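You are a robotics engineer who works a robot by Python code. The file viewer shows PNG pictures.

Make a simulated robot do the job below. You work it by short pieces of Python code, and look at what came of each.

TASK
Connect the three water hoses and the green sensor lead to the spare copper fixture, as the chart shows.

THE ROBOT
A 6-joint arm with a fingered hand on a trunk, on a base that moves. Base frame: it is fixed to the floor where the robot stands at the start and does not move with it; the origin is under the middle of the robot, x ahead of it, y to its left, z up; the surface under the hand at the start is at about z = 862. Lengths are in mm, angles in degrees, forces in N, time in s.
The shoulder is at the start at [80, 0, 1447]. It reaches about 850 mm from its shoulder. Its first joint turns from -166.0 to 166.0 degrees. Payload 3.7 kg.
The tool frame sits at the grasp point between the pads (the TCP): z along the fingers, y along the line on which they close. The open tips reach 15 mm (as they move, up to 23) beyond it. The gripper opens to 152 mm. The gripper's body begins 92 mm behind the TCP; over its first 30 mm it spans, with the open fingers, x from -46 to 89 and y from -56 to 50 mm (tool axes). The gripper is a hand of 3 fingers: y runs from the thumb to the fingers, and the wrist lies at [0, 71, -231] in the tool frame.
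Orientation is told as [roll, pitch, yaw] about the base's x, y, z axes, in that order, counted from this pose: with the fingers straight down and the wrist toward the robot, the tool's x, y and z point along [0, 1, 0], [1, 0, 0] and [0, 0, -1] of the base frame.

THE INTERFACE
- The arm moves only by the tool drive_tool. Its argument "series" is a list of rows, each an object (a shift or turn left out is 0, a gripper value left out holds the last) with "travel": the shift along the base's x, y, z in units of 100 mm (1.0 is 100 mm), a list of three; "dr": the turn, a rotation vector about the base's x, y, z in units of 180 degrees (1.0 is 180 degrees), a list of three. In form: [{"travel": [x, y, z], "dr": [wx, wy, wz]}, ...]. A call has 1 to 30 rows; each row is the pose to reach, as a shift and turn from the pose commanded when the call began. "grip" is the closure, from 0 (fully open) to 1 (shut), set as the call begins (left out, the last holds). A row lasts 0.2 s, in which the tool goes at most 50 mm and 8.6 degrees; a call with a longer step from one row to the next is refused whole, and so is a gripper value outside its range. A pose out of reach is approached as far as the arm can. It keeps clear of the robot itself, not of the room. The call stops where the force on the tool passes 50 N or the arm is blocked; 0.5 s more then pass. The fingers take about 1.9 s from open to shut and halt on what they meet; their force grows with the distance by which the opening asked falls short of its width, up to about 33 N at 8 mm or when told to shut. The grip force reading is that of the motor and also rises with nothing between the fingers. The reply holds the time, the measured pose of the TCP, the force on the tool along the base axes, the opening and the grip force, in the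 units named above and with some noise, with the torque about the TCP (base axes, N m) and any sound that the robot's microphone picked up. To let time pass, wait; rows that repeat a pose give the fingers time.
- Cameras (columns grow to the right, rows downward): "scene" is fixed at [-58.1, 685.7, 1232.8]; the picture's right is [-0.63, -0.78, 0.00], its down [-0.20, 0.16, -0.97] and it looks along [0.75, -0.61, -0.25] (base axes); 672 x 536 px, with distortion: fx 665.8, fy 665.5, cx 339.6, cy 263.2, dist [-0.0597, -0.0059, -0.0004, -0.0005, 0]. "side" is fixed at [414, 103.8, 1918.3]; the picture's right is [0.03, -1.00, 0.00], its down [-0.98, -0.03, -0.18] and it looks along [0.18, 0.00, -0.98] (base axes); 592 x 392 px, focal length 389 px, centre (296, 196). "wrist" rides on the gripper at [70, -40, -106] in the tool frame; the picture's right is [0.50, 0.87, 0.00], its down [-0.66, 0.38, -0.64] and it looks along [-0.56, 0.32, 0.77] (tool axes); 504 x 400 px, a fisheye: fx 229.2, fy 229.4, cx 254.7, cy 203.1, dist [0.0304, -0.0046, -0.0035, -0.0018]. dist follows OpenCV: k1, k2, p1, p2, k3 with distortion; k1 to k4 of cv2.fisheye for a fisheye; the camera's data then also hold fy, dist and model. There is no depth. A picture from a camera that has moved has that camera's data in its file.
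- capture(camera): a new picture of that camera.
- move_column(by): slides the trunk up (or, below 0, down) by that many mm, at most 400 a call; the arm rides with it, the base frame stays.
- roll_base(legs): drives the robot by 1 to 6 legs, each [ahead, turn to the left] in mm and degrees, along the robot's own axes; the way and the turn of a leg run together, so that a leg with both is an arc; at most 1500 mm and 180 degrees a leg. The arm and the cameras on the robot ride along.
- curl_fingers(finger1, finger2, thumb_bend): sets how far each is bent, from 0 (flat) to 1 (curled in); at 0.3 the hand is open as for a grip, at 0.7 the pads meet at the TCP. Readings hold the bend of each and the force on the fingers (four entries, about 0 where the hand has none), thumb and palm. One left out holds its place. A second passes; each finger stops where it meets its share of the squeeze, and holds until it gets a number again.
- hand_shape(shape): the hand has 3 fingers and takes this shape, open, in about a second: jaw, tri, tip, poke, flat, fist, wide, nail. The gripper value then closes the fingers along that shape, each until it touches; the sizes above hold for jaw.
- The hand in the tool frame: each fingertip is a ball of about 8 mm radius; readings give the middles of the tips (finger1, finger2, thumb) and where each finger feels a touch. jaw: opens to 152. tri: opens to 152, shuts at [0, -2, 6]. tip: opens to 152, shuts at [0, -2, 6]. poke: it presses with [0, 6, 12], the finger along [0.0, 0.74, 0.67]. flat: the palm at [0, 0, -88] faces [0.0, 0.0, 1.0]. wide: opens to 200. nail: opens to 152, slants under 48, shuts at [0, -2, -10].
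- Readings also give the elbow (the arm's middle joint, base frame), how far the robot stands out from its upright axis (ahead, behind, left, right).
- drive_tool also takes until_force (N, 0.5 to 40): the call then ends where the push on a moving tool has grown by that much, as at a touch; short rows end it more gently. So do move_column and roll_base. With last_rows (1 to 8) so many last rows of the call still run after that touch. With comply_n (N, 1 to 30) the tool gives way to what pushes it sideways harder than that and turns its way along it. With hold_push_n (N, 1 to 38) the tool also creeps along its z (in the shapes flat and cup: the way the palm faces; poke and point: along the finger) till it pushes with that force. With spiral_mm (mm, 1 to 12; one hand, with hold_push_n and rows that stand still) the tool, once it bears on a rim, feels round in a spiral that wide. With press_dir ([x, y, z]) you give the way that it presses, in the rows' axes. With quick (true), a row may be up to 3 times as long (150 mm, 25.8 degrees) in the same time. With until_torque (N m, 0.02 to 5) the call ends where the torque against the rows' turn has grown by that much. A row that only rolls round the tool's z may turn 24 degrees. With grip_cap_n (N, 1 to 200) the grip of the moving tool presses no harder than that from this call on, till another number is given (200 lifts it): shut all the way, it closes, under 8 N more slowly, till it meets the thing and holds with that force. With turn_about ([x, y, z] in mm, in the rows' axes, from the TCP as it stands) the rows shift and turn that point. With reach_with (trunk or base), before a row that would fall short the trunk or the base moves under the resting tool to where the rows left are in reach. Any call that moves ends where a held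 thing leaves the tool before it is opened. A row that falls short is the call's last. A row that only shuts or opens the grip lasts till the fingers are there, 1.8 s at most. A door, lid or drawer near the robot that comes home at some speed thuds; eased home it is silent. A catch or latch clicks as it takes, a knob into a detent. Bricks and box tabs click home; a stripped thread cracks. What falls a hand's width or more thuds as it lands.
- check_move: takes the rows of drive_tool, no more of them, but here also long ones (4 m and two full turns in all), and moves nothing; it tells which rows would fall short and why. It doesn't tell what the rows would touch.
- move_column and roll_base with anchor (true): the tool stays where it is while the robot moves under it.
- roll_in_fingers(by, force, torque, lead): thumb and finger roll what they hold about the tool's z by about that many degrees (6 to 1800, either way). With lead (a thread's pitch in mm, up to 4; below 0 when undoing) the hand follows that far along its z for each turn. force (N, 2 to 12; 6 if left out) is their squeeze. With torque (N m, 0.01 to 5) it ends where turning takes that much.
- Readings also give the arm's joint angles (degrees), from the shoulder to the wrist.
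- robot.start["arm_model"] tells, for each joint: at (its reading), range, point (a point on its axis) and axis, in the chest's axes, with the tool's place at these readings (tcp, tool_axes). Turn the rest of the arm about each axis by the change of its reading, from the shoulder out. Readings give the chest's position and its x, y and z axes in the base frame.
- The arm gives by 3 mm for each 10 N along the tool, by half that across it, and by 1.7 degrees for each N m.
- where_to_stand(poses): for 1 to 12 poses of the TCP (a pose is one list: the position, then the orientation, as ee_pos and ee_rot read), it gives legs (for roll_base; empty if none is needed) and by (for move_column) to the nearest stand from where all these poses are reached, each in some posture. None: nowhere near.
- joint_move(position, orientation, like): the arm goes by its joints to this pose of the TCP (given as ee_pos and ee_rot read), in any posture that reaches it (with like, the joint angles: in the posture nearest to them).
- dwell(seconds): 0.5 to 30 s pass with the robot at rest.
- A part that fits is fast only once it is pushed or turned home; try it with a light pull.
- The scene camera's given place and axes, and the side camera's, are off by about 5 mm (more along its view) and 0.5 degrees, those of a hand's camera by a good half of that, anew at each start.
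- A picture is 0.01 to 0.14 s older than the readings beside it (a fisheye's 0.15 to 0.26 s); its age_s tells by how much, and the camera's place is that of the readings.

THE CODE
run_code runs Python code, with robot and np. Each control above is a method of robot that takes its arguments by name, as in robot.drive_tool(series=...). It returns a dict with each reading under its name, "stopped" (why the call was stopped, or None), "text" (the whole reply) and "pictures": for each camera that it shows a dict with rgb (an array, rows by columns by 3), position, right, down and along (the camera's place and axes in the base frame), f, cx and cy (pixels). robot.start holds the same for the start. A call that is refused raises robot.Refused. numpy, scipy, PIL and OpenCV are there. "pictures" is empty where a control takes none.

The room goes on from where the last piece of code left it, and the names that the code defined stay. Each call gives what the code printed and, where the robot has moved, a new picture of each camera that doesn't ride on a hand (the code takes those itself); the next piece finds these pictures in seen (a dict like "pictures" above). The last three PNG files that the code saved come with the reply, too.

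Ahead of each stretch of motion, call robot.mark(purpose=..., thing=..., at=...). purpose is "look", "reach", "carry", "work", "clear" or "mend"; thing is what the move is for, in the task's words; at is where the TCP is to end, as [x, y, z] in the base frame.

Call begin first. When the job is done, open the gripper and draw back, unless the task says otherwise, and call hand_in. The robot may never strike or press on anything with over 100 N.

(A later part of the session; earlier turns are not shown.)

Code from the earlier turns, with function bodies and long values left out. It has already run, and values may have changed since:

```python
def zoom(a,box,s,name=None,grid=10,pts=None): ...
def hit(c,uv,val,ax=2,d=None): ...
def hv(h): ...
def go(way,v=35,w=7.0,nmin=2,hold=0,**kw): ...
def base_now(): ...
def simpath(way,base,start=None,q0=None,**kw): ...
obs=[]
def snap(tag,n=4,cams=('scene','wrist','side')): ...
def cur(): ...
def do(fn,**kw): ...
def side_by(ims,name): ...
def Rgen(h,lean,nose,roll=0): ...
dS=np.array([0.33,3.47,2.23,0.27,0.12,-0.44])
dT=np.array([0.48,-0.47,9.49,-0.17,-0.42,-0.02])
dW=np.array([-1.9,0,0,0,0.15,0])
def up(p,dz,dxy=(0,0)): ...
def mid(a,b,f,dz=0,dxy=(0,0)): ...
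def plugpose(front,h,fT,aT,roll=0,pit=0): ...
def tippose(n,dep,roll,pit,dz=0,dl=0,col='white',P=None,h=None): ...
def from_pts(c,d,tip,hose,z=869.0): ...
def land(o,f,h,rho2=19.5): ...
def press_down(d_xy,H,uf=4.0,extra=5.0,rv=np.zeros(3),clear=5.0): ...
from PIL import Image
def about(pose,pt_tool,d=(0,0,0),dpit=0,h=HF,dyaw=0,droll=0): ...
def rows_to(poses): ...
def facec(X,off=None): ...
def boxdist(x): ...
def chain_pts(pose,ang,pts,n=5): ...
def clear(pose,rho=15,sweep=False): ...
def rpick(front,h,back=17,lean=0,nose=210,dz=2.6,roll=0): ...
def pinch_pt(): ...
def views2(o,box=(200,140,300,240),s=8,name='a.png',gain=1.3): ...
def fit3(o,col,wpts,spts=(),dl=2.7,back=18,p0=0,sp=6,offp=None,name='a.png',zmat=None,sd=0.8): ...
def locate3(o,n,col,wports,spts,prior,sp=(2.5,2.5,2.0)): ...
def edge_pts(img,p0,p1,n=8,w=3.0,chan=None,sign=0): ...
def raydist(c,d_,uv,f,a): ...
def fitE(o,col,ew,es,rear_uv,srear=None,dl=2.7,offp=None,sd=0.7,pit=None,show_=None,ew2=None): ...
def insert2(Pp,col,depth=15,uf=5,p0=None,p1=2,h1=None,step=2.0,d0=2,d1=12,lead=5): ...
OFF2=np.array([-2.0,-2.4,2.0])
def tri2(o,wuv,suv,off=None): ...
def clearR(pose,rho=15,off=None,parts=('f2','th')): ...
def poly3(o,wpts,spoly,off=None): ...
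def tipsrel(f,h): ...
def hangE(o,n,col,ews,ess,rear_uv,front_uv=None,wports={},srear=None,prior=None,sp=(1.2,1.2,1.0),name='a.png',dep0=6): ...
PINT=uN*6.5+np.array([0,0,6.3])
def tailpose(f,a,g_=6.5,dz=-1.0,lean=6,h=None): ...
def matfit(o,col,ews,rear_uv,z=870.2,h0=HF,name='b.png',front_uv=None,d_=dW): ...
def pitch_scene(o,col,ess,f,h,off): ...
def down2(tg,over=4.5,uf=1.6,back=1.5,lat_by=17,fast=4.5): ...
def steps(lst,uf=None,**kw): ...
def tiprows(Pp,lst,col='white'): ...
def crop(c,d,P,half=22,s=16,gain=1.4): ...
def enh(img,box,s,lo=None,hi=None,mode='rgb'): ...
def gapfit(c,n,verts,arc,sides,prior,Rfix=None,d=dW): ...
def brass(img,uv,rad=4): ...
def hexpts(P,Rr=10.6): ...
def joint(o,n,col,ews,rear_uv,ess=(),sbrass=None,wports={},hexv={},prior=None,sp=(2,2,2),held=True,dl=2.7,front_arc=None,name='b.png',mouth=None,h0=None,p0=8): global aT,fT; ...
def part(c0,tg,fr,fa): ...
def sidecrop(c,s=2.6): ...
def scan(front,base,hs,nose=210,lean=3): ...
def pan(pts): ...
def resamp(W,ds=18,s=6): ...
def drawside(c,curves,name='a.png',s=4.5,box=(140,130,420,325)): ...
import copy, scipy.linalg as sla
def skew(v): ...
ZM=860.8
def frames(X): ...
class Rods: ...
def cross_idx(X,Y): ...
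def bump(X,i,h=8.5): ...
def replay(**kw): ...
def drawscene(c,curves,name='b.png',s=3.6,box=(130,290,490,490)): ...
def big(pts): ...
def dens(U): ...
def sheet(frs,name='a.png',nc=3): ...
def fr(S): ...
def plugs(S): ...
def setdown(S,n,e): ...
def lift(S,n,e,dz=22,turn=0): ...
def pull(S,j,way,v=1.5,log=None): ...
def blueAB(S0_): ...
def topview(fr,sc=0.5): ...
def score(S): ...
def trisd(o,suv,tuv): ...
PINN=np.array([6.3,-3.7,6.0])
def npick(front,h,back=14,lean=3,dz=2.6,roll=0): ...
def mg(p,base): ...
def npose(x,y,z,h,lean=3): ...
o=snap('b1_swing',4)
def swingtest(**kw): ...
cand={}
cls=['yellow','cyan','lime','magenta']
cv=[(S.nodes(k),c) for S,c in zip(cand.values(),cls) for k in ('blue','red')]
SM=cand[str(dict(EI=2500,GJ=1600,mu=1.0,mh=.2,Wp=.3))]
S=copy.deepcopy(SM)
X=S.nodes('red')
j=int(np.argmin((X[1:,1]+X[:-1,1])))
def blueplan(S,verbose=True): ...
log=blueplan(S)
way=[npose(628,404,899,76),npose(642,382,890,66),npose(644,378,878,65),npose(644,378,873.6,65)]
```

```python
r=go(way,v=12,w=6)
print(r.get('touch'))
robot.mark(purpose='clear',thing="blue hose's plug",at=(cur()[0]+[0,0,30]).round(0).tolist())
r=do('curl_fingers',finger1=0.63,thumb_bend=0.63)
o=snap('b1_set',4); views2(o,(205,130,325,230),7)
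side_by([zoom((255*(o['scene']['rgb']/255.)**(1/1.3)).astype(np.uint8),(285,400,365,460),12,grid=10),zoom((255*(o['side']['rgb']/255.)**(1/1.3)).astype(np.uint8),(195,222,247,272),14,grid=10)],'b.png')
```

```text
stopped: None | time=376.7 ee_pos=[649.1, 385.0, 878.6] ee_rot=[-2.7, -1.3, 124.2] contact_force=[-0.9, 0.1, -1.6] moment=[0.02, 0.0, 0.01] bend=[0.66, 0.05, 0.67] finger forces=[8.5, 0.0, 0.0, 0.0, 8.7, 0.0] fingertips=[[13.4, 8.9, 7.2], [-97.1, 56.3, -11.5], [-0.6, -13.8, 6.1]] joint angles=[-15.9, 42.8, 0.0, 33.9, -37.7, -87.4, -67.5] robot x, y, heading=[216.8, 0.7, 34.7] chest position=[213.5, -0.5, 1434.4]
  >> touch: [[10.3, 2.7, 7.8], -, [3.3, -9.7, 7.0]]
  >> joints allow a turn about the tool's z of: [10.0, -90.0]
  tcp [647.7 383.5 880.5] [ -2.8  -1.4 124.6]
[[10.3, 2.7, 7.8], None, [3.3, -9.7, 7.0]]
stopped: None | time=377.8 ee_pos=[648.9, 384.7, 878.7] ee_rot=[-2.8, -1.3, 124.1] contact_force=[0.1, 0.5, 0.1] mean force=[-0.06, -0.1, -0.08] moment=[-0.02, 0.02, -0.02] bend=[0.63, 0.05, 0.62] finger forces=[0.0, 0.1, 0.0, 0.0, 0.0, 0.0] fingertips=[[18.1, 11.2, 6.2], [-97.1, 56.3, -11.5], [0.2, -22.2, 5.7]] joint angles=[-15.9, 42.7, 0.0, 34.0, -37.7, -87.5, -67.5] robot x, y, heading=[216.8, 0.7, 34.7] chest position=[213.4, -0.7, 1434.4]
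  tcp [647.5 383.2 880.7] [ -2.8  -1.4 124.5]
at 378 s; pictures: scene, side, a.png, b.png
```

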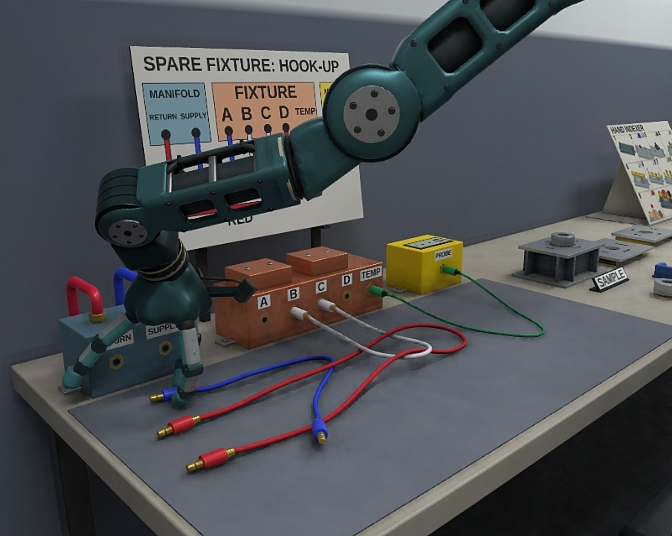

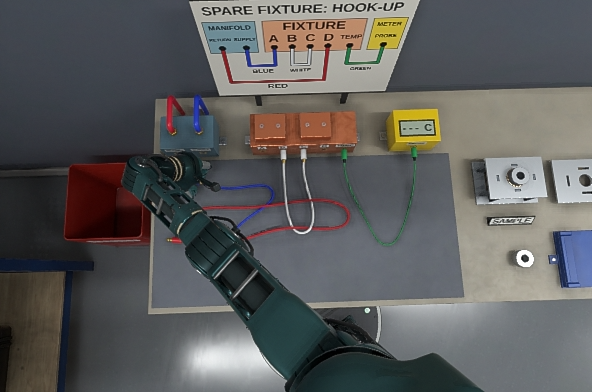

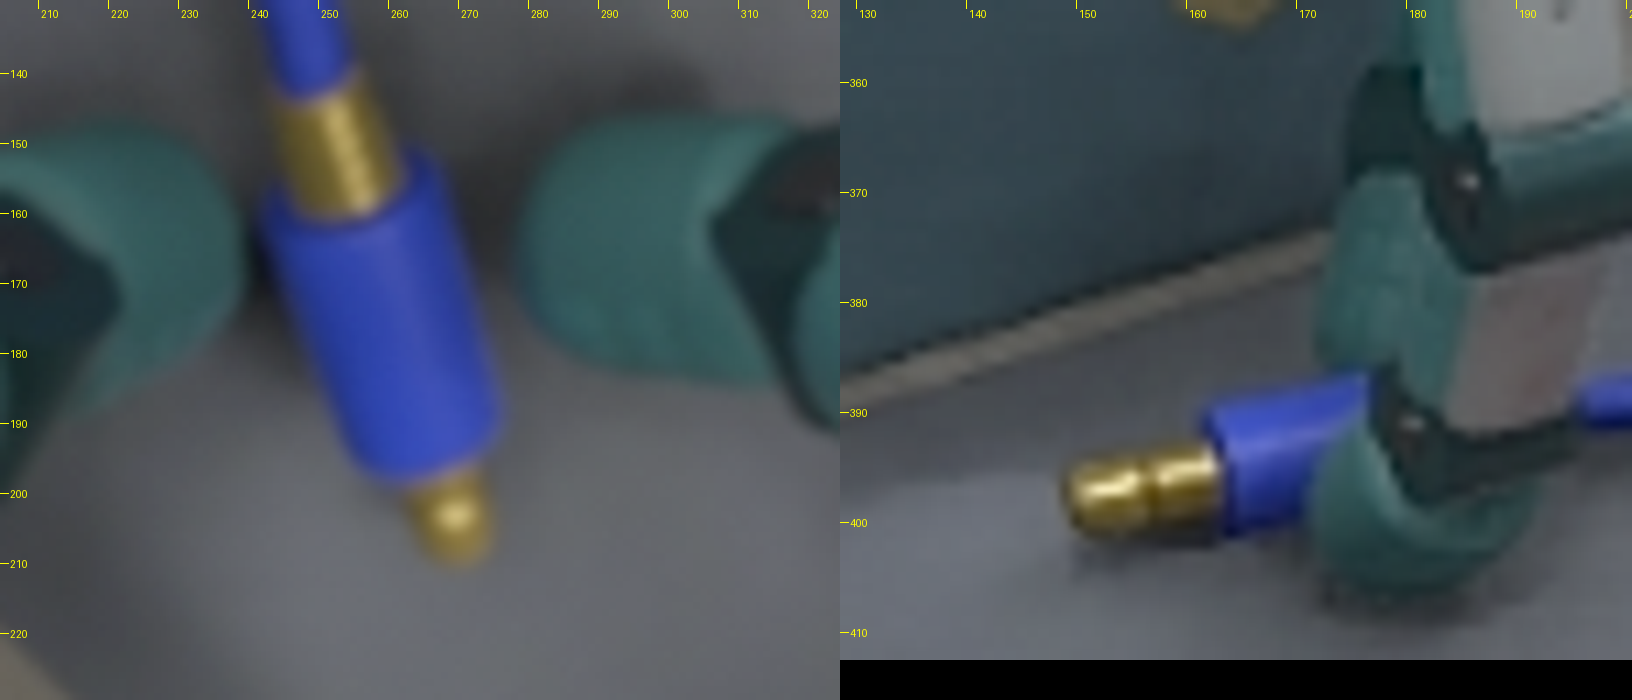

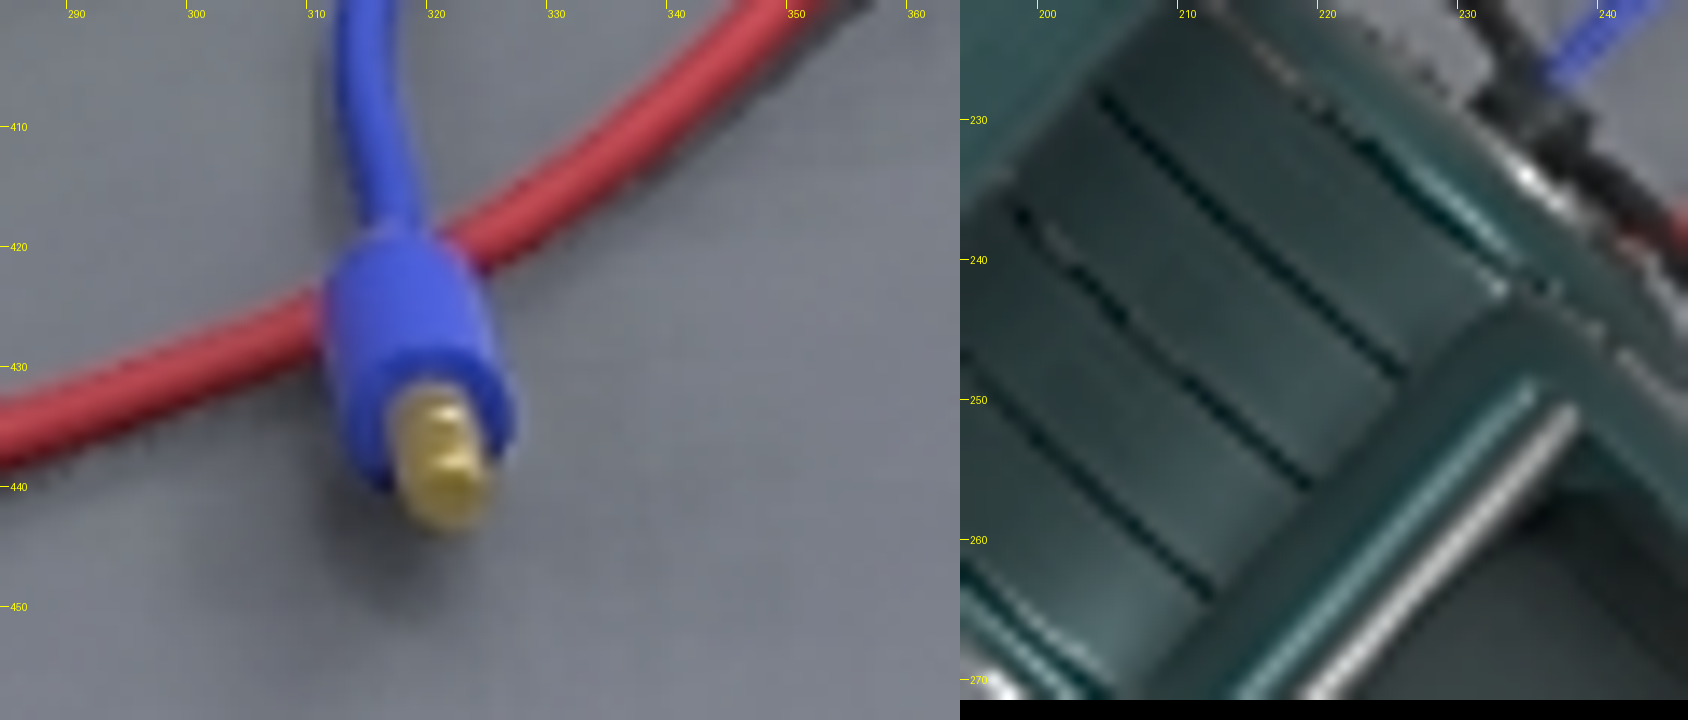

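```python
fa=hit(o['scene'],(320.3,434.5),875.9,d=dS); fb=hit(o['scene'],(317.6,424.7),872.8,d=dS); hB2=np.degrees(np.arctan2(*(fa-fb)[1::-1])); print(fa.round(1),fb.round(1),hB2,np.linalg.norm(fa-fb))
fB2=fa+[1,-1.5,1.5]
tg=npick(fB2,hB2,dz=0); hov=up(tg,26)
c0=cur(); a1=up(c0,26); a2=up(mid(a1,hov,0.2),14); a3=up(mid(a1,hov,0.75),14)
print(simpath([a1,a2,a3,hov],base_now(),v=30,w=7.5))
robot.mark(purpose='reach',thing="blue hose's other plug",at=tg[0].round(0).tolist())
r=go([a1,a2,a3,hov],v=30,w=7.5)
o=snap('b2_hov',4); views2(o,(205,110,325,210),7)
Image.fromarray(o['wrist']['rgb']).resize((1008,800),Image.BICUBIC).save('b.png')
```

```text
[443.  309.4 875.9] [466.1 295.5 872.8] 148.9706254068345 27.140714381504264
([21, 20, 18, 18, 20, 22, 24, 26, 28, 30, 32, 32, 28, 24], array([ -27.1,   -7.5,  116.1,  -18.4,  -74.6, -147.1]))
stopped: None | time=381.0 ee_pos=[449.1, 304.8, 910.0] ee_rot=[-2.6, -1.2, -151.1] contact_force=[-0.6, -0.4, -0.6] moment=[0.01, 0.01, 0.04] bend=[0.63, 0.05, 0.63] finger forces=[0.0, 0.0, 0.0, 0.0, 0.1, 0.1] fingertips=[[18.1, 11.2, 6.2], [-97.1, 56.3, -11.5], [0.2, -22.2, 5.7]] joint angles=[-27.3, -7.5, 0.0, 116.3, -18.7, -74.6, -146.8] robot x, y, heading=[216.8, 0.7, 34.7] chest position=[213.0, -1.1, 1434.4]
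  >> joints allow a turn about the tool's z of: [70.0, -20.0]
  tcp [450.  303.6 909.9] [  -2.8   -1.5 -150.8]
at 381 s; pictures: scene, side, a.png, b.png
```

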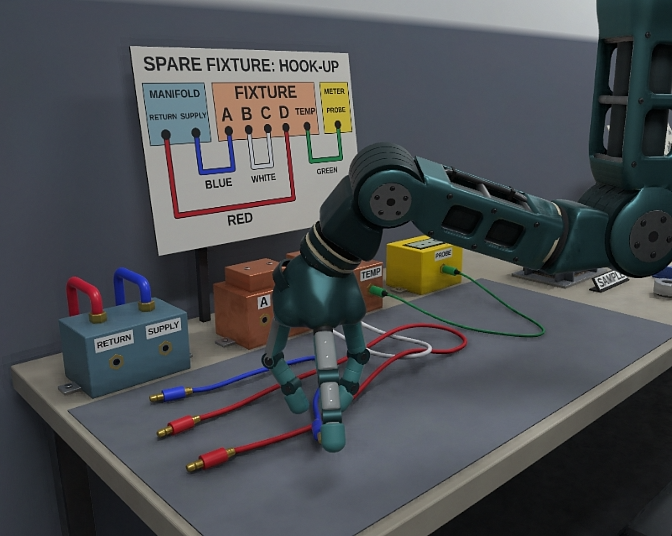

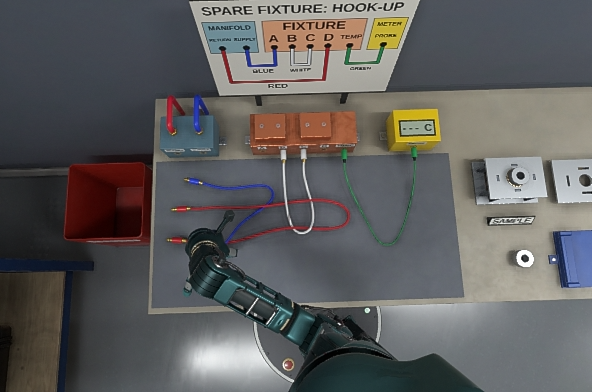

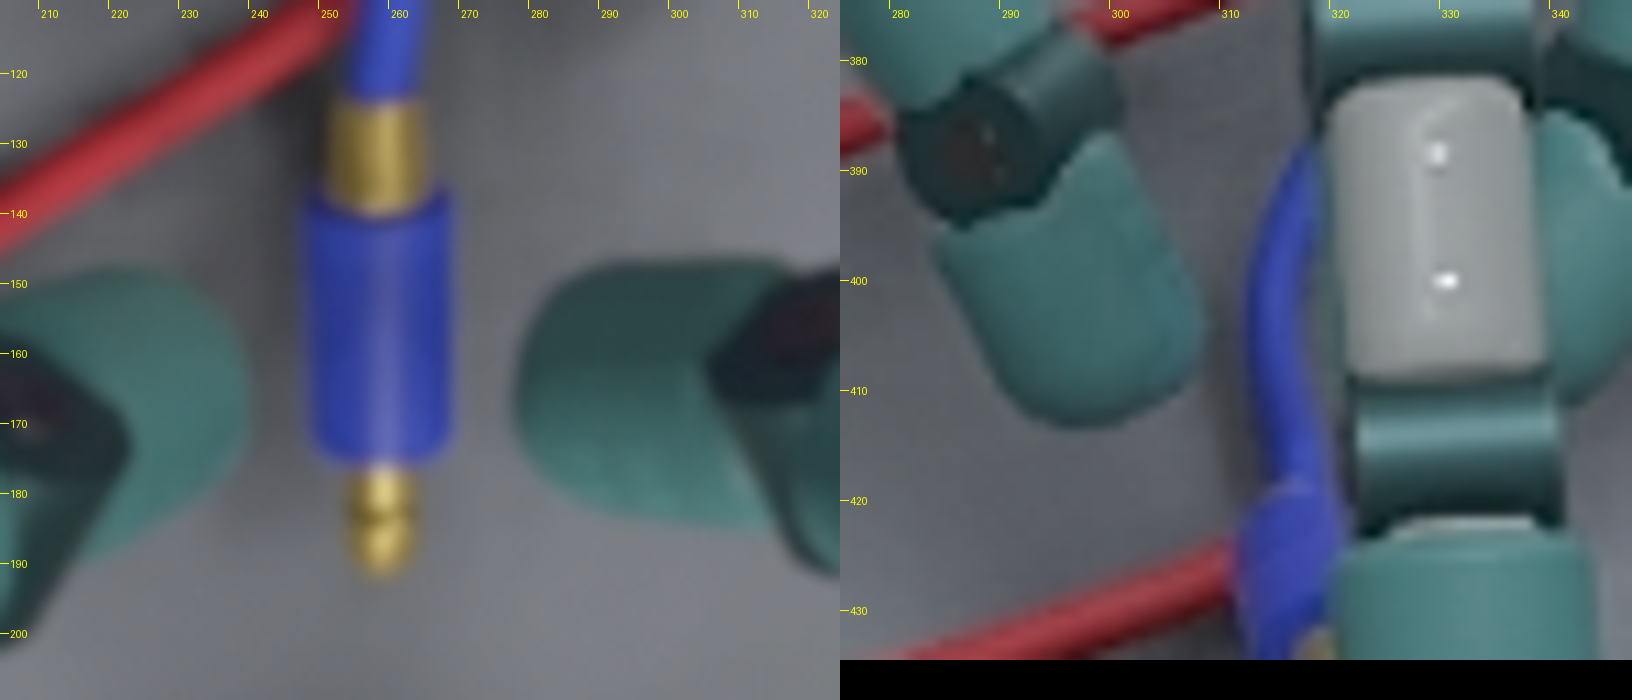

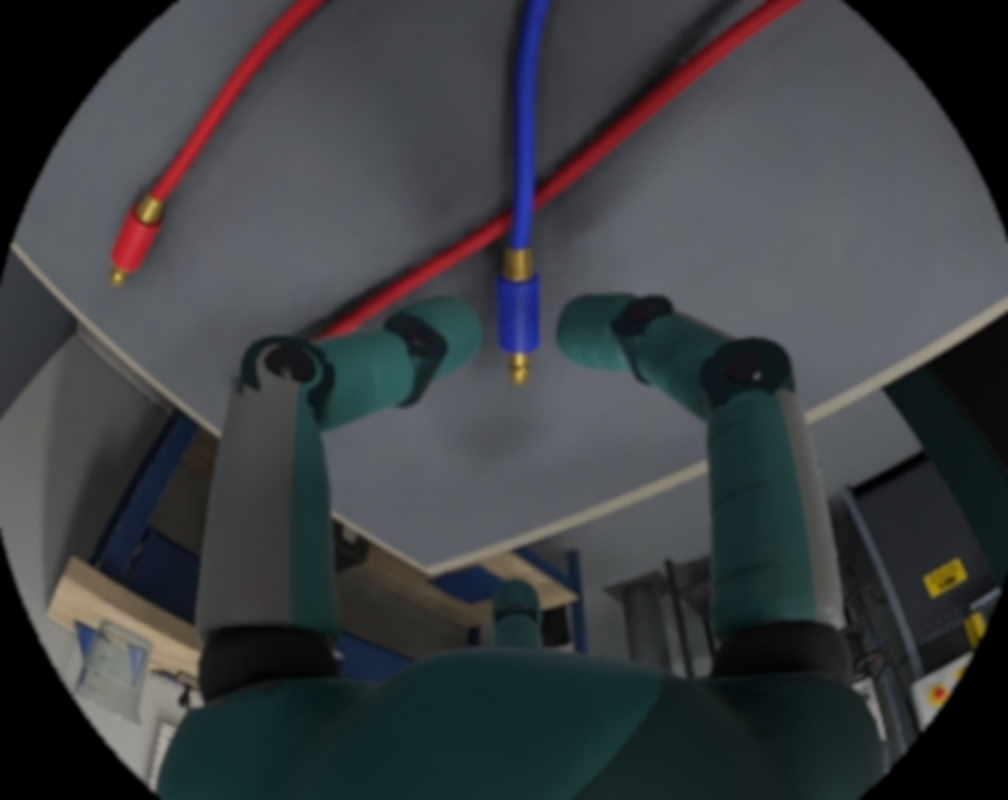

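```python
oo={'wrist':o['wrist'],'scene':obs[-2]['scene']}
A_,e_=tri2(oo,(258.8,170.5),(320.3,434.5)); B_,e2_=tri2(oo,(258.3,136.5),(317.6,424.7)); print(A_.round(1),round(e_,1),B_.round(1),round(e2_,1),np.linalg.norm(A_-B_))
ob1=[x for x in obs if x['tag']=='b1_hov2'][0]
print('B1 ref',tri2(ob1,(254,165.5),(298.4,447.3)),tri2(ob1,(254,132.3),(290.7,434.3)))
pin=cur()[0]+cur()[1]@PINN; print(pin.round(1), hit(o['wrist'],(258.6,154),876.2,d=dW).round(1))
```

```text
[442.2 307.4 877.4] 2.2 [464.5 294.4 875. ] 2.5 25.925151377075345
B1 ref (array([446.9, 333.1, 869.6]), np.float64(3.0477121272509367)) (array([472.5, 324.8, 870.6]), np.float64(2.9914768993533505))
[456.  300.1 903.5] [454.1 301.7 876.2]
at 381 s; pictures: none, as the robot has not moved
```

```python
dz=877.8-pin[2]; d_=hv(149)*0.8
r=do('drive_tool',series=[{'travel':[d_[0]*f/100,d_[1]*f/100,dz*f/100]} for f in (0.45,0.8,0.96,1.0)])
o=snap('b2_down',4); views2(o,(205,130,325,230),7)
```

```text
stopped: None | time=382.2 ee_pos=[448.6, 304.5, 883.4] ee_rot=[-2.8, -1.3, -151.3] contact_force=[0.3, -0.4, -0.5] moment=[-0.02, 0.01, 0.01] bend=[0.63, 0.05, 0.63] finger forces=[0.1, 0.0, 0.0, 0.0, 0.0, 0.0] fingertips=[[18.1, 11.2, 6.2], [-97.1, 56.3, -11.5], [0.2, -22.2, 5.7]] joint angles=[-27.6, -8.2, 0.0, 111.1, -19.5, -69.2, -144.3] robot x, y, heading=[216.8, 0.7, 34.7] chest position=[213.2, -0.9, 1434.4]
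  >> joints allow a turn about the tool's z of: [70.0, -20.0]
  tcp [449.  304.5 883.1] [  -2.8   -1.5 -150.9]
at 382 s; pictures: scene, side, a.png
```

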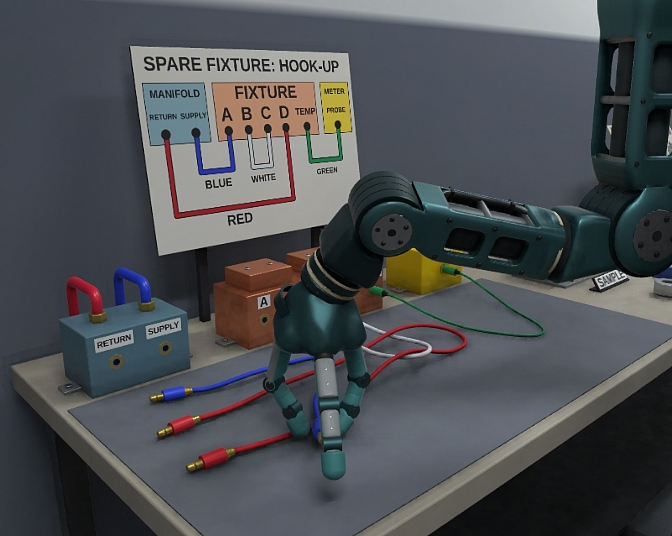

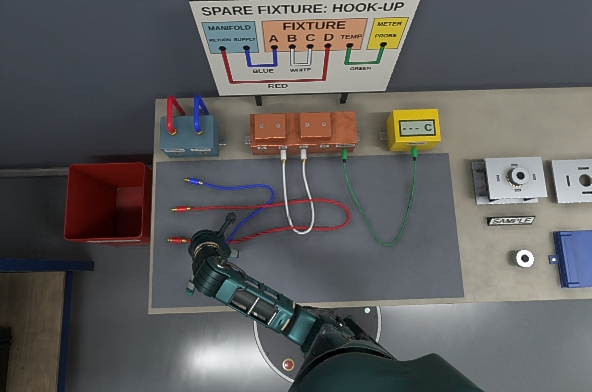

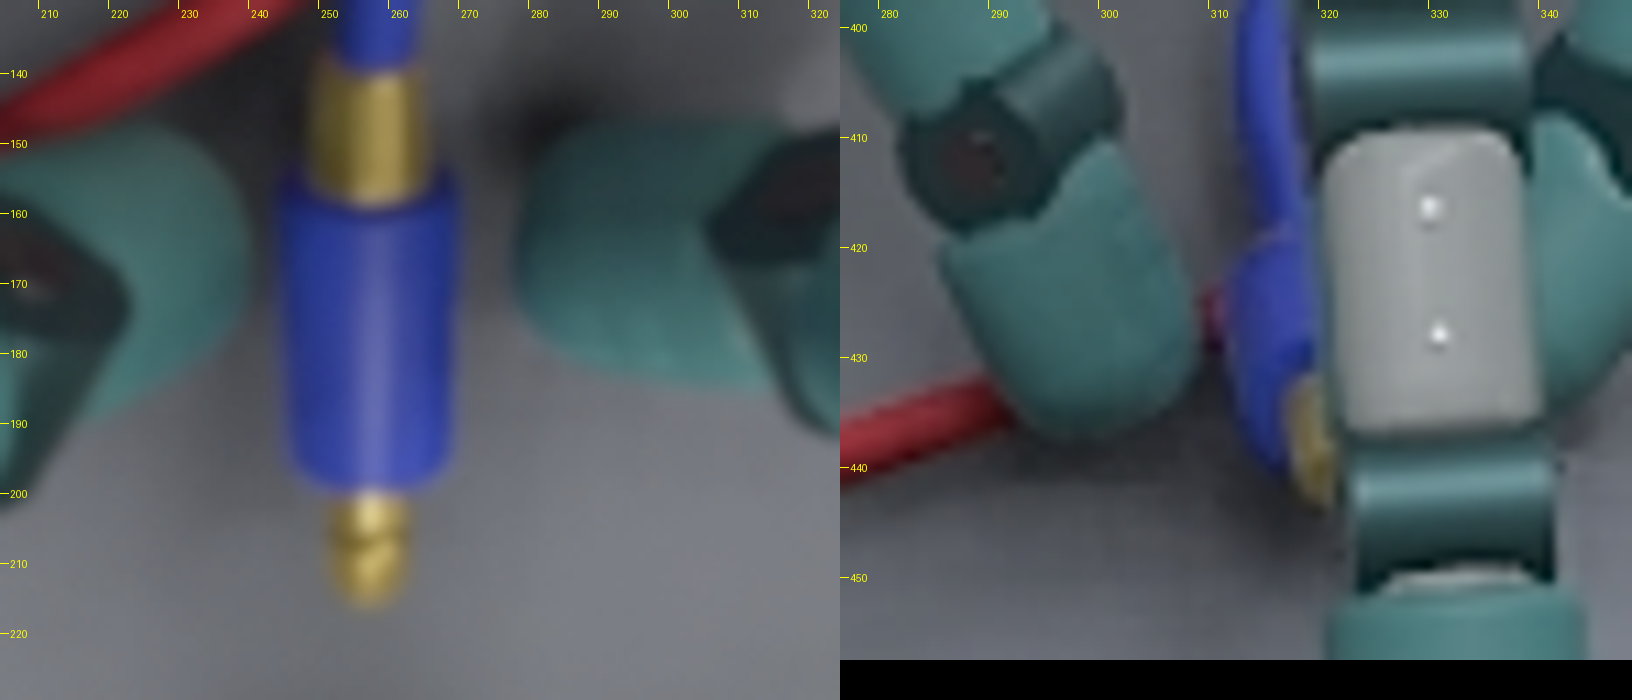

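```python
r=do('curl_fingers',finger1=0.675,thumb_bend=0.675)
print(r.get('touch'))
o=snap('b2_closed',4); views2(o,(205,130,325,230),7)
```

```text
stopped: None | time=383.3 ee_pos=[448.7, 304.3, 883.3] ee_rot=[-2.8, -1.3, -151.3] contact_force=[1.1, -0.2, 0.3] mean force=[0.21, -0.09, 0.07] moment=[0.03, -0.04, 0.01] bend=[0.65, 0.05, 0.68] finger forces=[8.4, 0.1, 0.1, 0.0, 8.5, 0.0] fingertips=[[13.7, 7.7, 8.1], [-97.1, 56.3, -11.5], [0.5, -14.6, 7.1]] joint angles=[-27.6, -8.2, 0.0, 111.1, -19.5, -69.2, -144.3] robot x, y, heading=[216.8, 0.7, 34.7] chest position=[213.4, -0.9, 1434.4]
  >> touch: [[10.4, 3.2, 8.9], -, [2.9, -9.5, 8.2]]
  tcp [449.1 304.2 883. ] [  -2.8   -1.5 -150.9]
[[10.4, 3.2, 8.9], None, [2.9, -9.5, 8.2]]
at 383 s; pictures: scene, side, a.png
```

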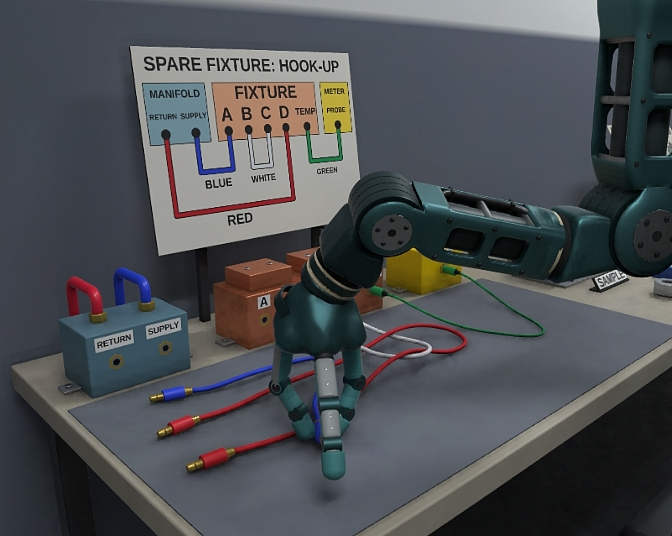

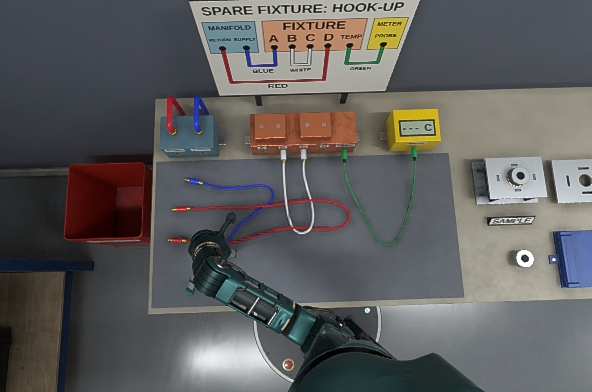

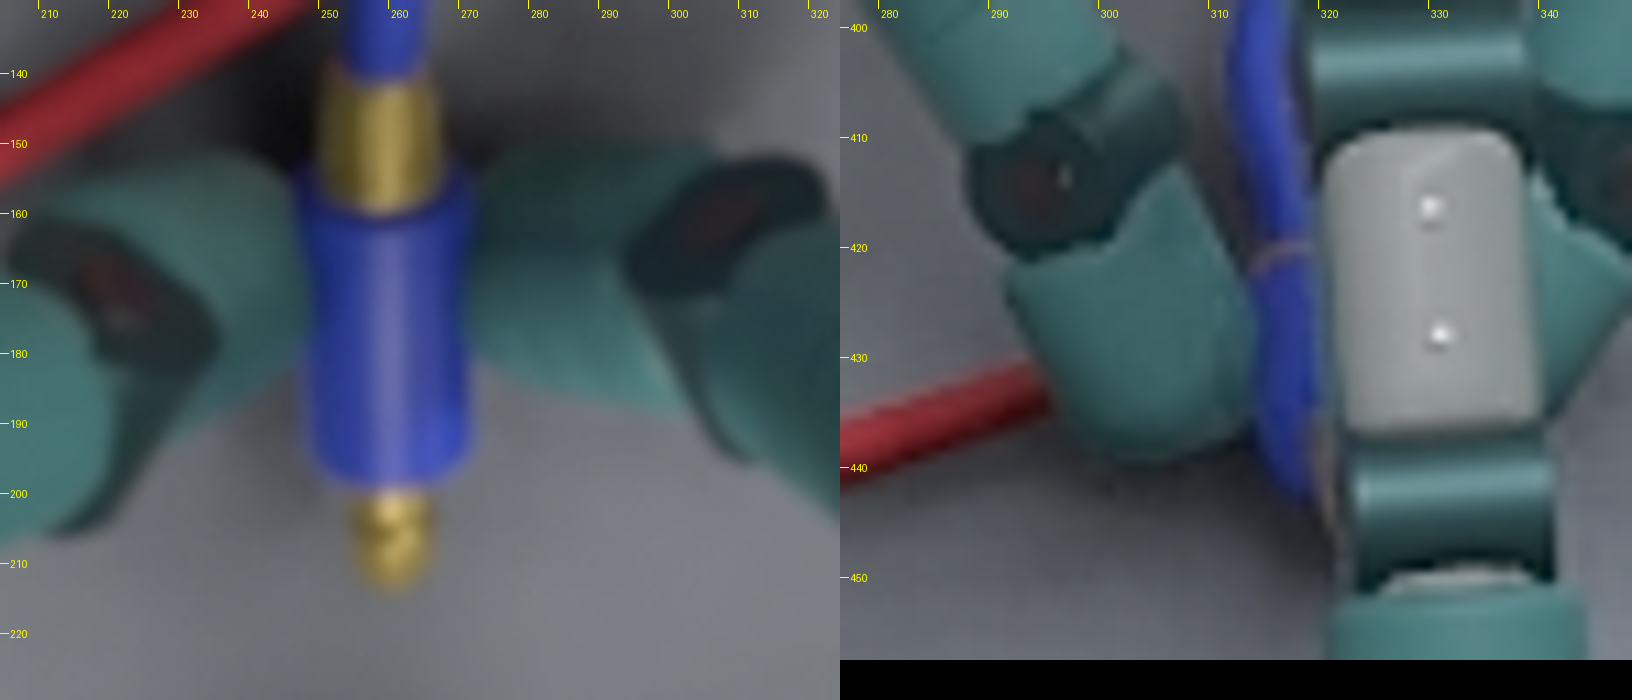

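```python
way=[npose(459,305,892,147),npose(476,335,899,136),npose(503,362,897,118),npose(521,372,886,104),npose(523,373,877,102),npose(523,373,873.3,102)]
print(simpath(way,base_now(),v=14,w=6))
robot.mark(purpose='carry',thing="blue hose's other plug, turning it toward the fixture",at=[521,381,879])
r=go(way,v=14,w=6)
print(r.get('touch'))
o=snap('b2_set',4); views2(o,(205,130,325,230),7)
Image.fromarray(o['wrist']['rgb']).resize((1008,800),Image.BICUBIC).save('b.png')
```

```text
([27, 28, 32, 36, 35, 33, 31, 29, 27, 26, 26, 27], array([-28.4,  15.4,  81.6, -37.5, -87.8, -99.9]))
stopped: None | time=386.1 ee_pos=[522.8, 381.3, 879.6] ee_rot=[-2.3, -1.3, 161.9] contact_force=[0.0, 0.1, -0.2] moment=[0.02, -0.01, 0.04] bend=[0.66, 0.05, 0.68] finger forces=[9.5, 0.0, 0.0, 0.0, 9.4, 0.0] fingertips=[[13.3, 7.7, 7.7], [-97.1, 56.3, -11.5], [0.5, -14.6, 7.1]] joint angles=[-28.6, 15.7, 0.0, 81.3, -37.9, -88.3, -99.9] robot x, y, heading=[216.8, 0.7, 34.7] chest position=[213.5, -0.8, 1434.4]
  >> touch: [[10.3, 3.5, 8.4], -, [2.9, -11.5, 7.5]]
  >> joints allow a turn about the tool's z of: [50.0, -60.0]
  tcp [521.4 378.7 879.4] [ -2.4  -1.4 162.4]
[[10.3, 3.5, 8.4], None, [2.9, -11.5, 7.5]]
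at 386 s; pictures: scene, side, a.png, b.png
```

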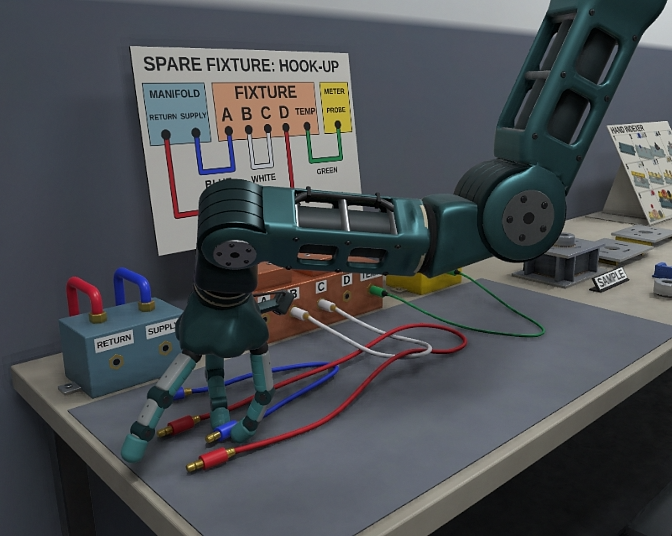

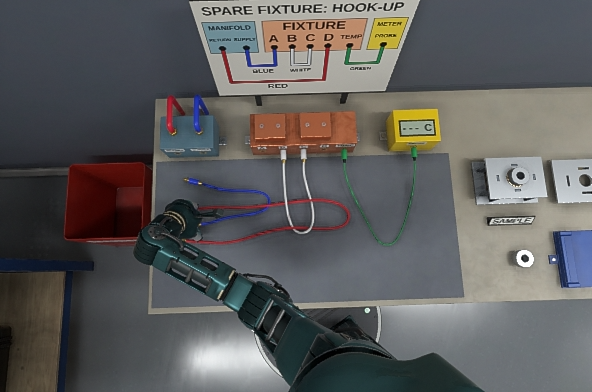

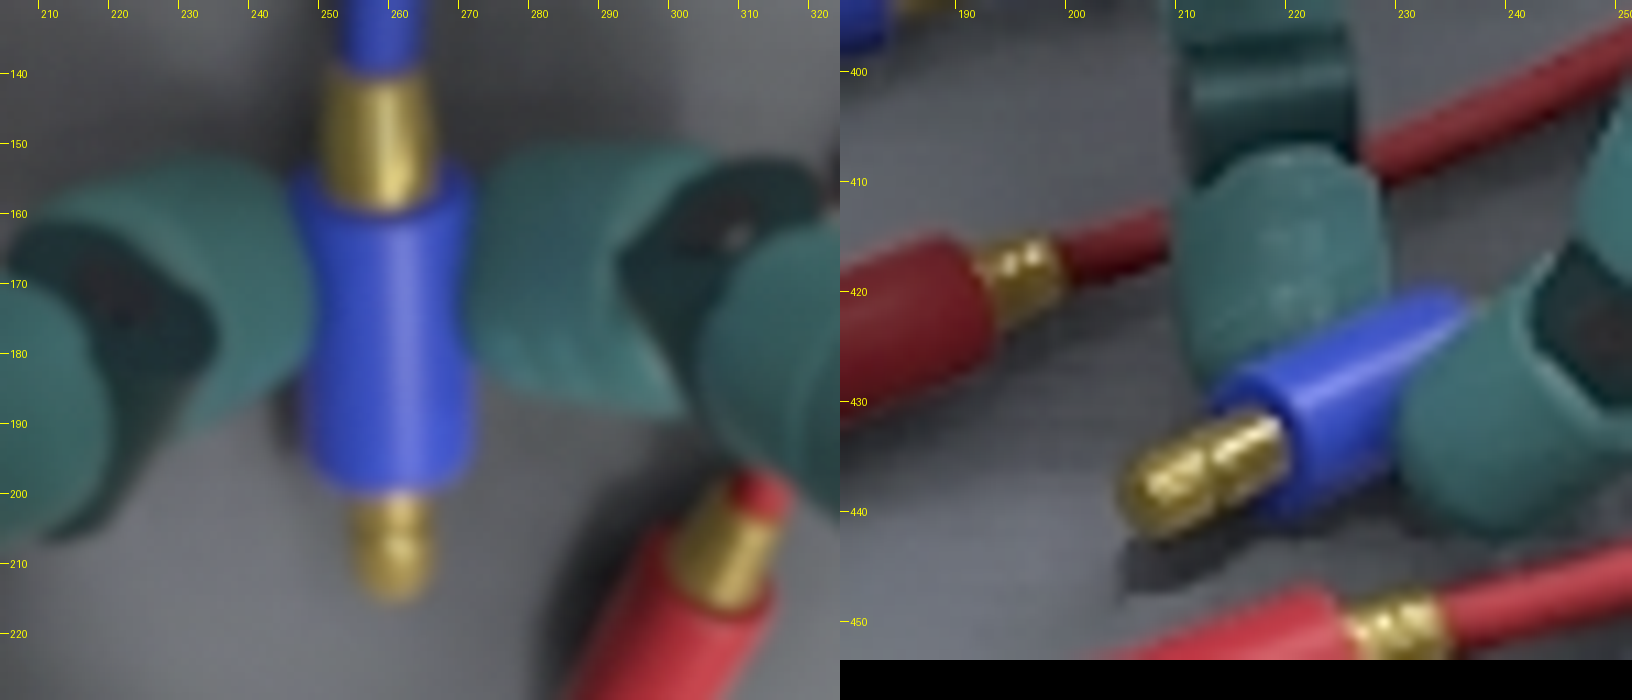

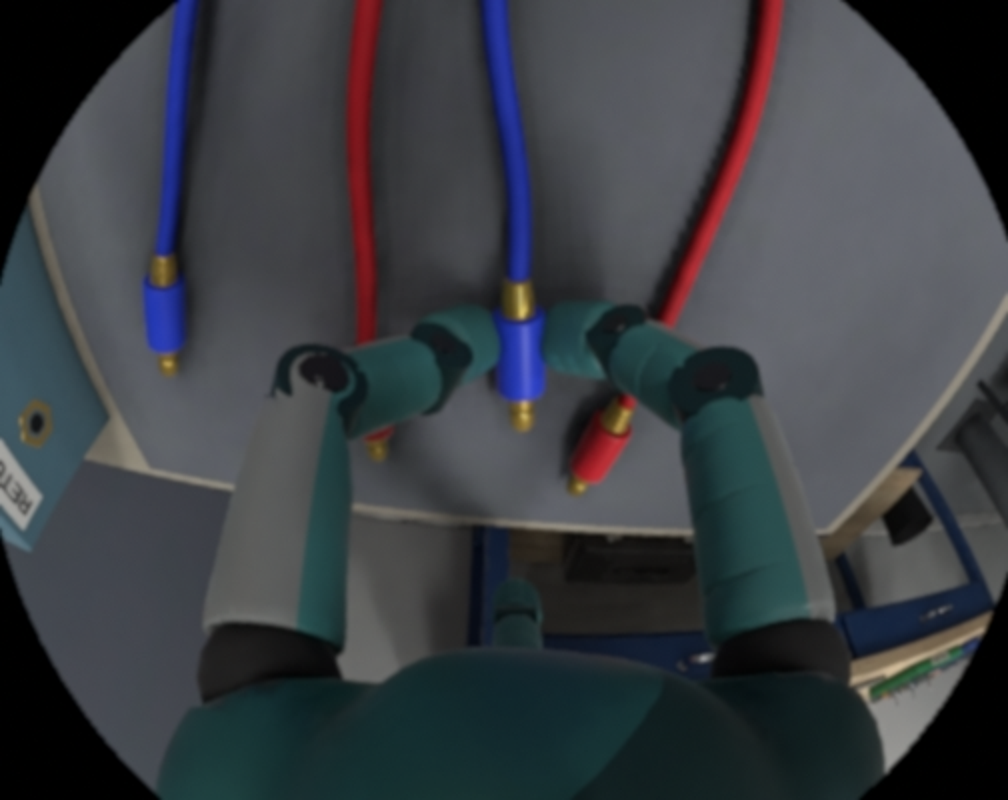

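```python
fB1,hB1=from_pts(o['side'],dT,(184.3,178.3),(203.5,183.7),z=868.6)
print(hit(o['wrist'],(82,172.5),870.2,d=dW).round(1),hit(o['wrist'],(82,141.5),870.2,d=dW).round(1))
def tpick(front,h,g_=6.4,lean=3,dz=2.6):
    R=Rgen(h,lean,210,0); return (np.array(front,float)-(25.5+g_)*hv(h)+[0,0,dz]-R@PINT,R)
fB1[2]=870.2
tg=tpick(fB1,hB1); hov=up(tg,36)
robot.mark(purpose='clear',thing="blue hose's other plug",at=(cur()[0]+[0,0,30]).round(0).tolist())
r=do('curl_fingers',finger1=0.632,thumb_bend=0.632)
c0=cur(); a1=up(c0,26); a2=up(mid(a1,hov,0.4),12)
print(simpath([a1,a2,hov,tg],base_now(),v=25,w=7.5))
robot.mark(purpose='reach',thing="blue hose's plug",at=tg[0].round(0).tolist())
r=go([a1,a2,hov],v=25,w=7.5)
r=do('curl_fingers',finger1=0.0,finger2=0.632)
r=do('curl_fingers',finger1=0.0,finger2=0.632)
o=snap('b1_hovR',4); views2(o,(195,120,305,230),7)
Image.fromarray(o['wrist']['rgb']).resize((1008,800),Image.BICUBIC).save('b.png')
```

```text
front [648.3 390.5 868.6] heading 75.6 length 55.2 tip to face 64.5
[647.1 394.1 870.2] [639.7 368.1 870.2]
stopped: None | time=387.3 ee_pos=[522.7, 381.3, 879.5] ee_rot=[-2.3, -1.3, 162.0] contact_force=[-0.6, 0.3, -0.3] mean force=[0.13, 0.1, -0.2] moment=[0.0, 0.01, 0.03] bend=[0.63, 0.05, 0.63] finger forces=[0.1, 0.0, 0.0, 0.0, 0.0, 0.1] fingertips=[[18.0, 10.6, 6.1], [-97.1, 56.3, -11.5], [0.5, -22.3, 5.4]] joint angles=[-28.6, 15.7, 0.0, 81.3, -37.9, -88.2, -99.9] robot x, y, heading=[216.8, 0.7, 34.7] chest position=[213.3, -0.7, 1434.4]
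  tcp [521.4 378.8 879.4] [ -2.4  -1.4 162.5]
([24, 23, 28, 33, 39, 30, 23, 24, 26], array([  -9.5,   17.6,   77.3,  -19.6,  -57.8, -145.8]))
stopped: None | time=389.2 ee_pos=[640.1, 355.2, 917.8] ee_rot=[-2.5, 1.7, -165.2] contact_force=[1.1, -0.4, 0.2] moment=[0.03, 0.02, 0.0] bend=[0.63, 0.05, 0.63] finger forces=[0.0, 0.1, 0.0, 0.1, 0.1, 0.0] fingertips=[[18.0, 10.6, 6.1], [-97.1, 56.3, -11.5], [0.5, -22.3, 5.4]] joint angles=[-9.8, 18.2, 0.0, 85.1, -19.0, -65.9, -147.8] robot x, y, heading=[216.8, 0.7, 34.7] chest position=[212.9, -0.8, 1434.4]
  >> joints allow a turn about the tool's z of: [320.0, -20.0]
  tcp [640.2 352.8 918.6] [  -2.6    1.6 -164.7]
stopped: None | time=390.5 ee_pos=[640.1, 355.2, 917.7] ee_rot=[-2.6, 1.7, -165.4] contact_force=[0.5, -0.5, 0.1] mean force=[-0.13, 0.01, 0.22] moment=[0.0, -0.03, 0.01] bend=[0.21, 0.52, 0.63] finger forces=[0.0, 0.0, 0.0, 0.1, 0.0, 0.0] fingertips=[[82.3, 48.1, -0.5], [-34.0, 20.1, 9.6], [0.5, -22.3, 5.4]] joint angles=[-9.9, 18.2, 0.0, 85.2, -19.1, -65.9, -147.7] robot x, y, heading=[216.8, 0.7, 34.7] chest position=[213.3, -0.8, 1434.4]
  tcp [640.2 352.8 918.3] [  -2.6    1.6 -164.8]
stopped: None | time=391.4 ee_pos=[640.2, 355.3, 917.7] ee_rot=[-2.6, 1.7, -165.4] contact_force=[0.0, 0.1, -0.5] mean force=[0.04, 0.03, -0.05] moment=[0.02, 0.0, 0.0] bend=[0.01, 0.63, 0.63] finger forces=[0.0, 0.0, 0.1, 0.1, 0.0, 0.0] fingertips=[[98.9, 57.8, -12.4], [-19.3, 11.3, 5.9], [0.5, -22.3, 5.4]] joint angles=[-9.9, 18.2, 0.0, 85.2, -19.1, -65.9, -147.7] robot x, y, heading=[216.8, 0.7, 34.7] chest position=[213.4, -0.8, 1434.4]
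  tcp [640.3 352.9 918.3] [  -2.6    1.6 -164.8]
at 391 s; pictures: scene, side, a.png, b.png
```

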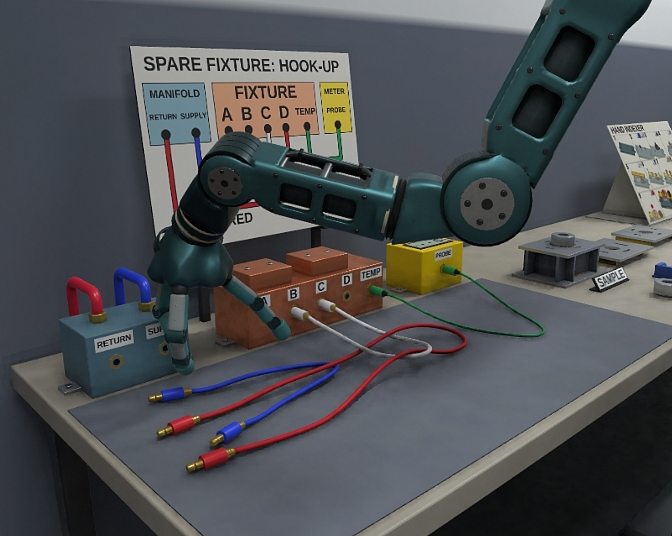

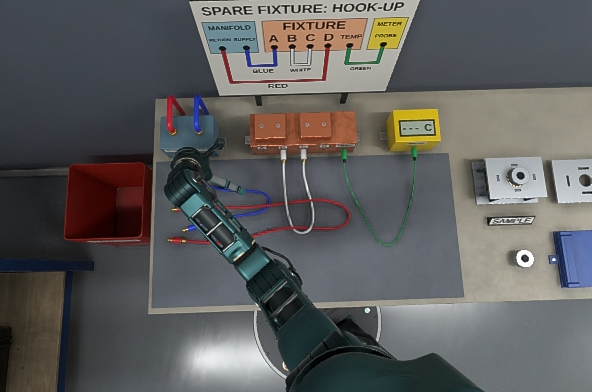

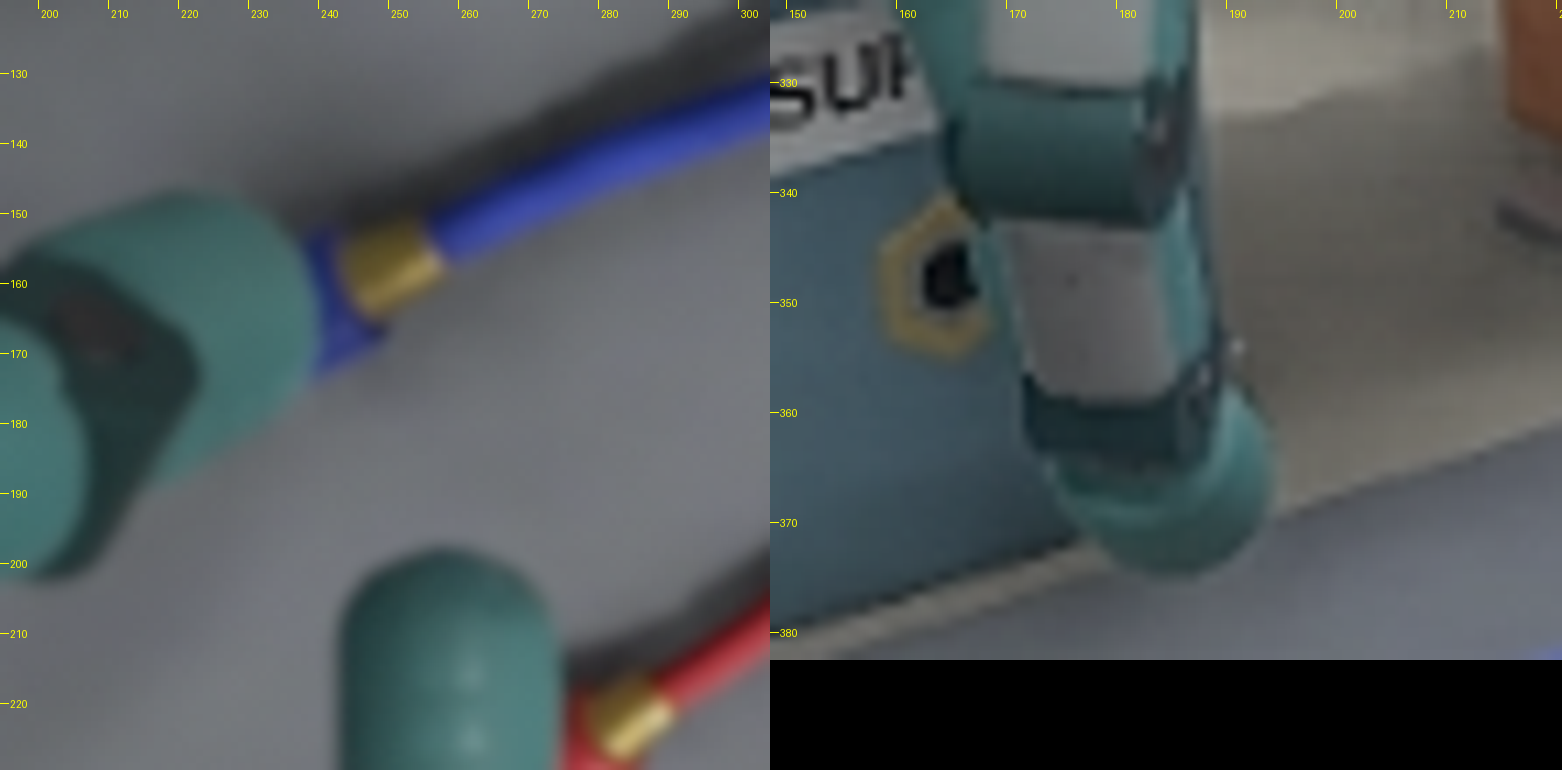

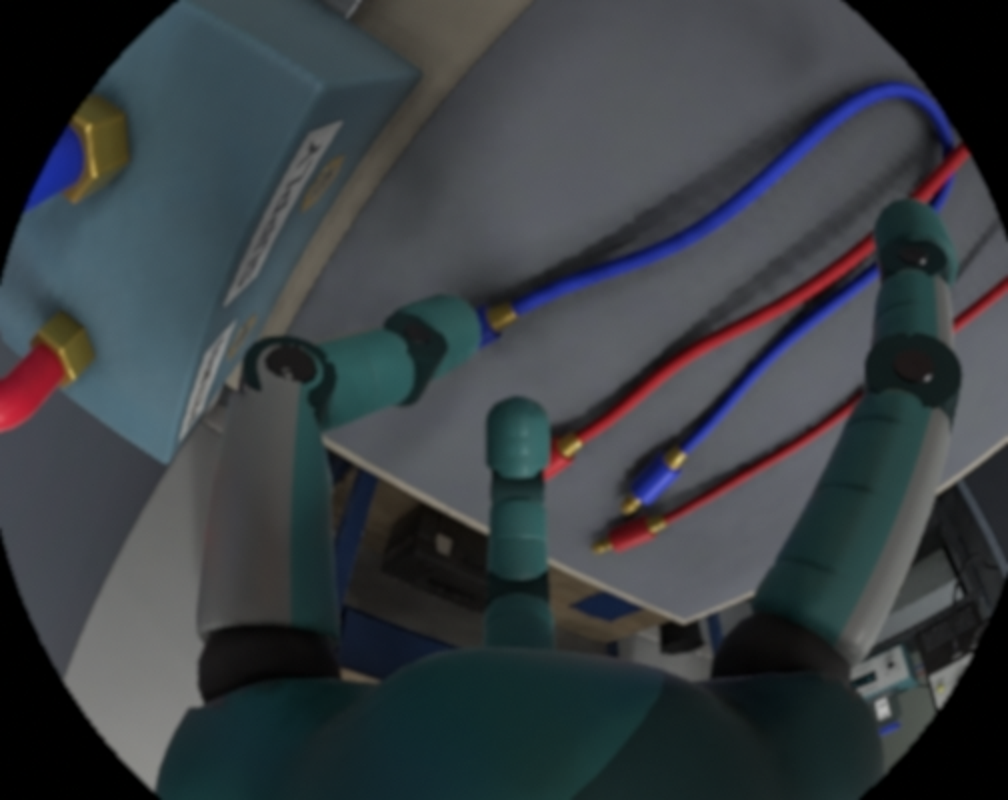

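```python
side_by([zoom((255*(o['scene']['rgb']/255.)**(1/1.3)).astype(np.uint8),(144,380,204,410),16,grid=10),zoom((255*(o['wrist']['rgb']/255.)**(1/1.3)).astype(np.uint8),(232,143,272,175),15,grid=10)],'a.png')
rr=hit(o['wrist'],(244.3,160.3),870.4,d=dW); fe=hit(o['wrist'],(256.8,154),870.6,d=dW); print(rr.round(1),fe.round(1),np.degrees(np.arctan2(*(rr-fe)[1::-1])))
print(hit(o['scene'],(163.3,396.3),868.3,d=dS).round(1),hit(o['scene'],(184,393),868.6,d=dS).round(1))
print((cur()[0]+cur()[1]@PINT).round(1))
```

```text
[644.1 368.4 870.4] [641.4 357.4 870.6] 76.36497739632611
[647.  392.7 868.3] [638.7 369.3 868.6]
[642.1 359.5 912.4]
at 391 s; pictures: a.png
```

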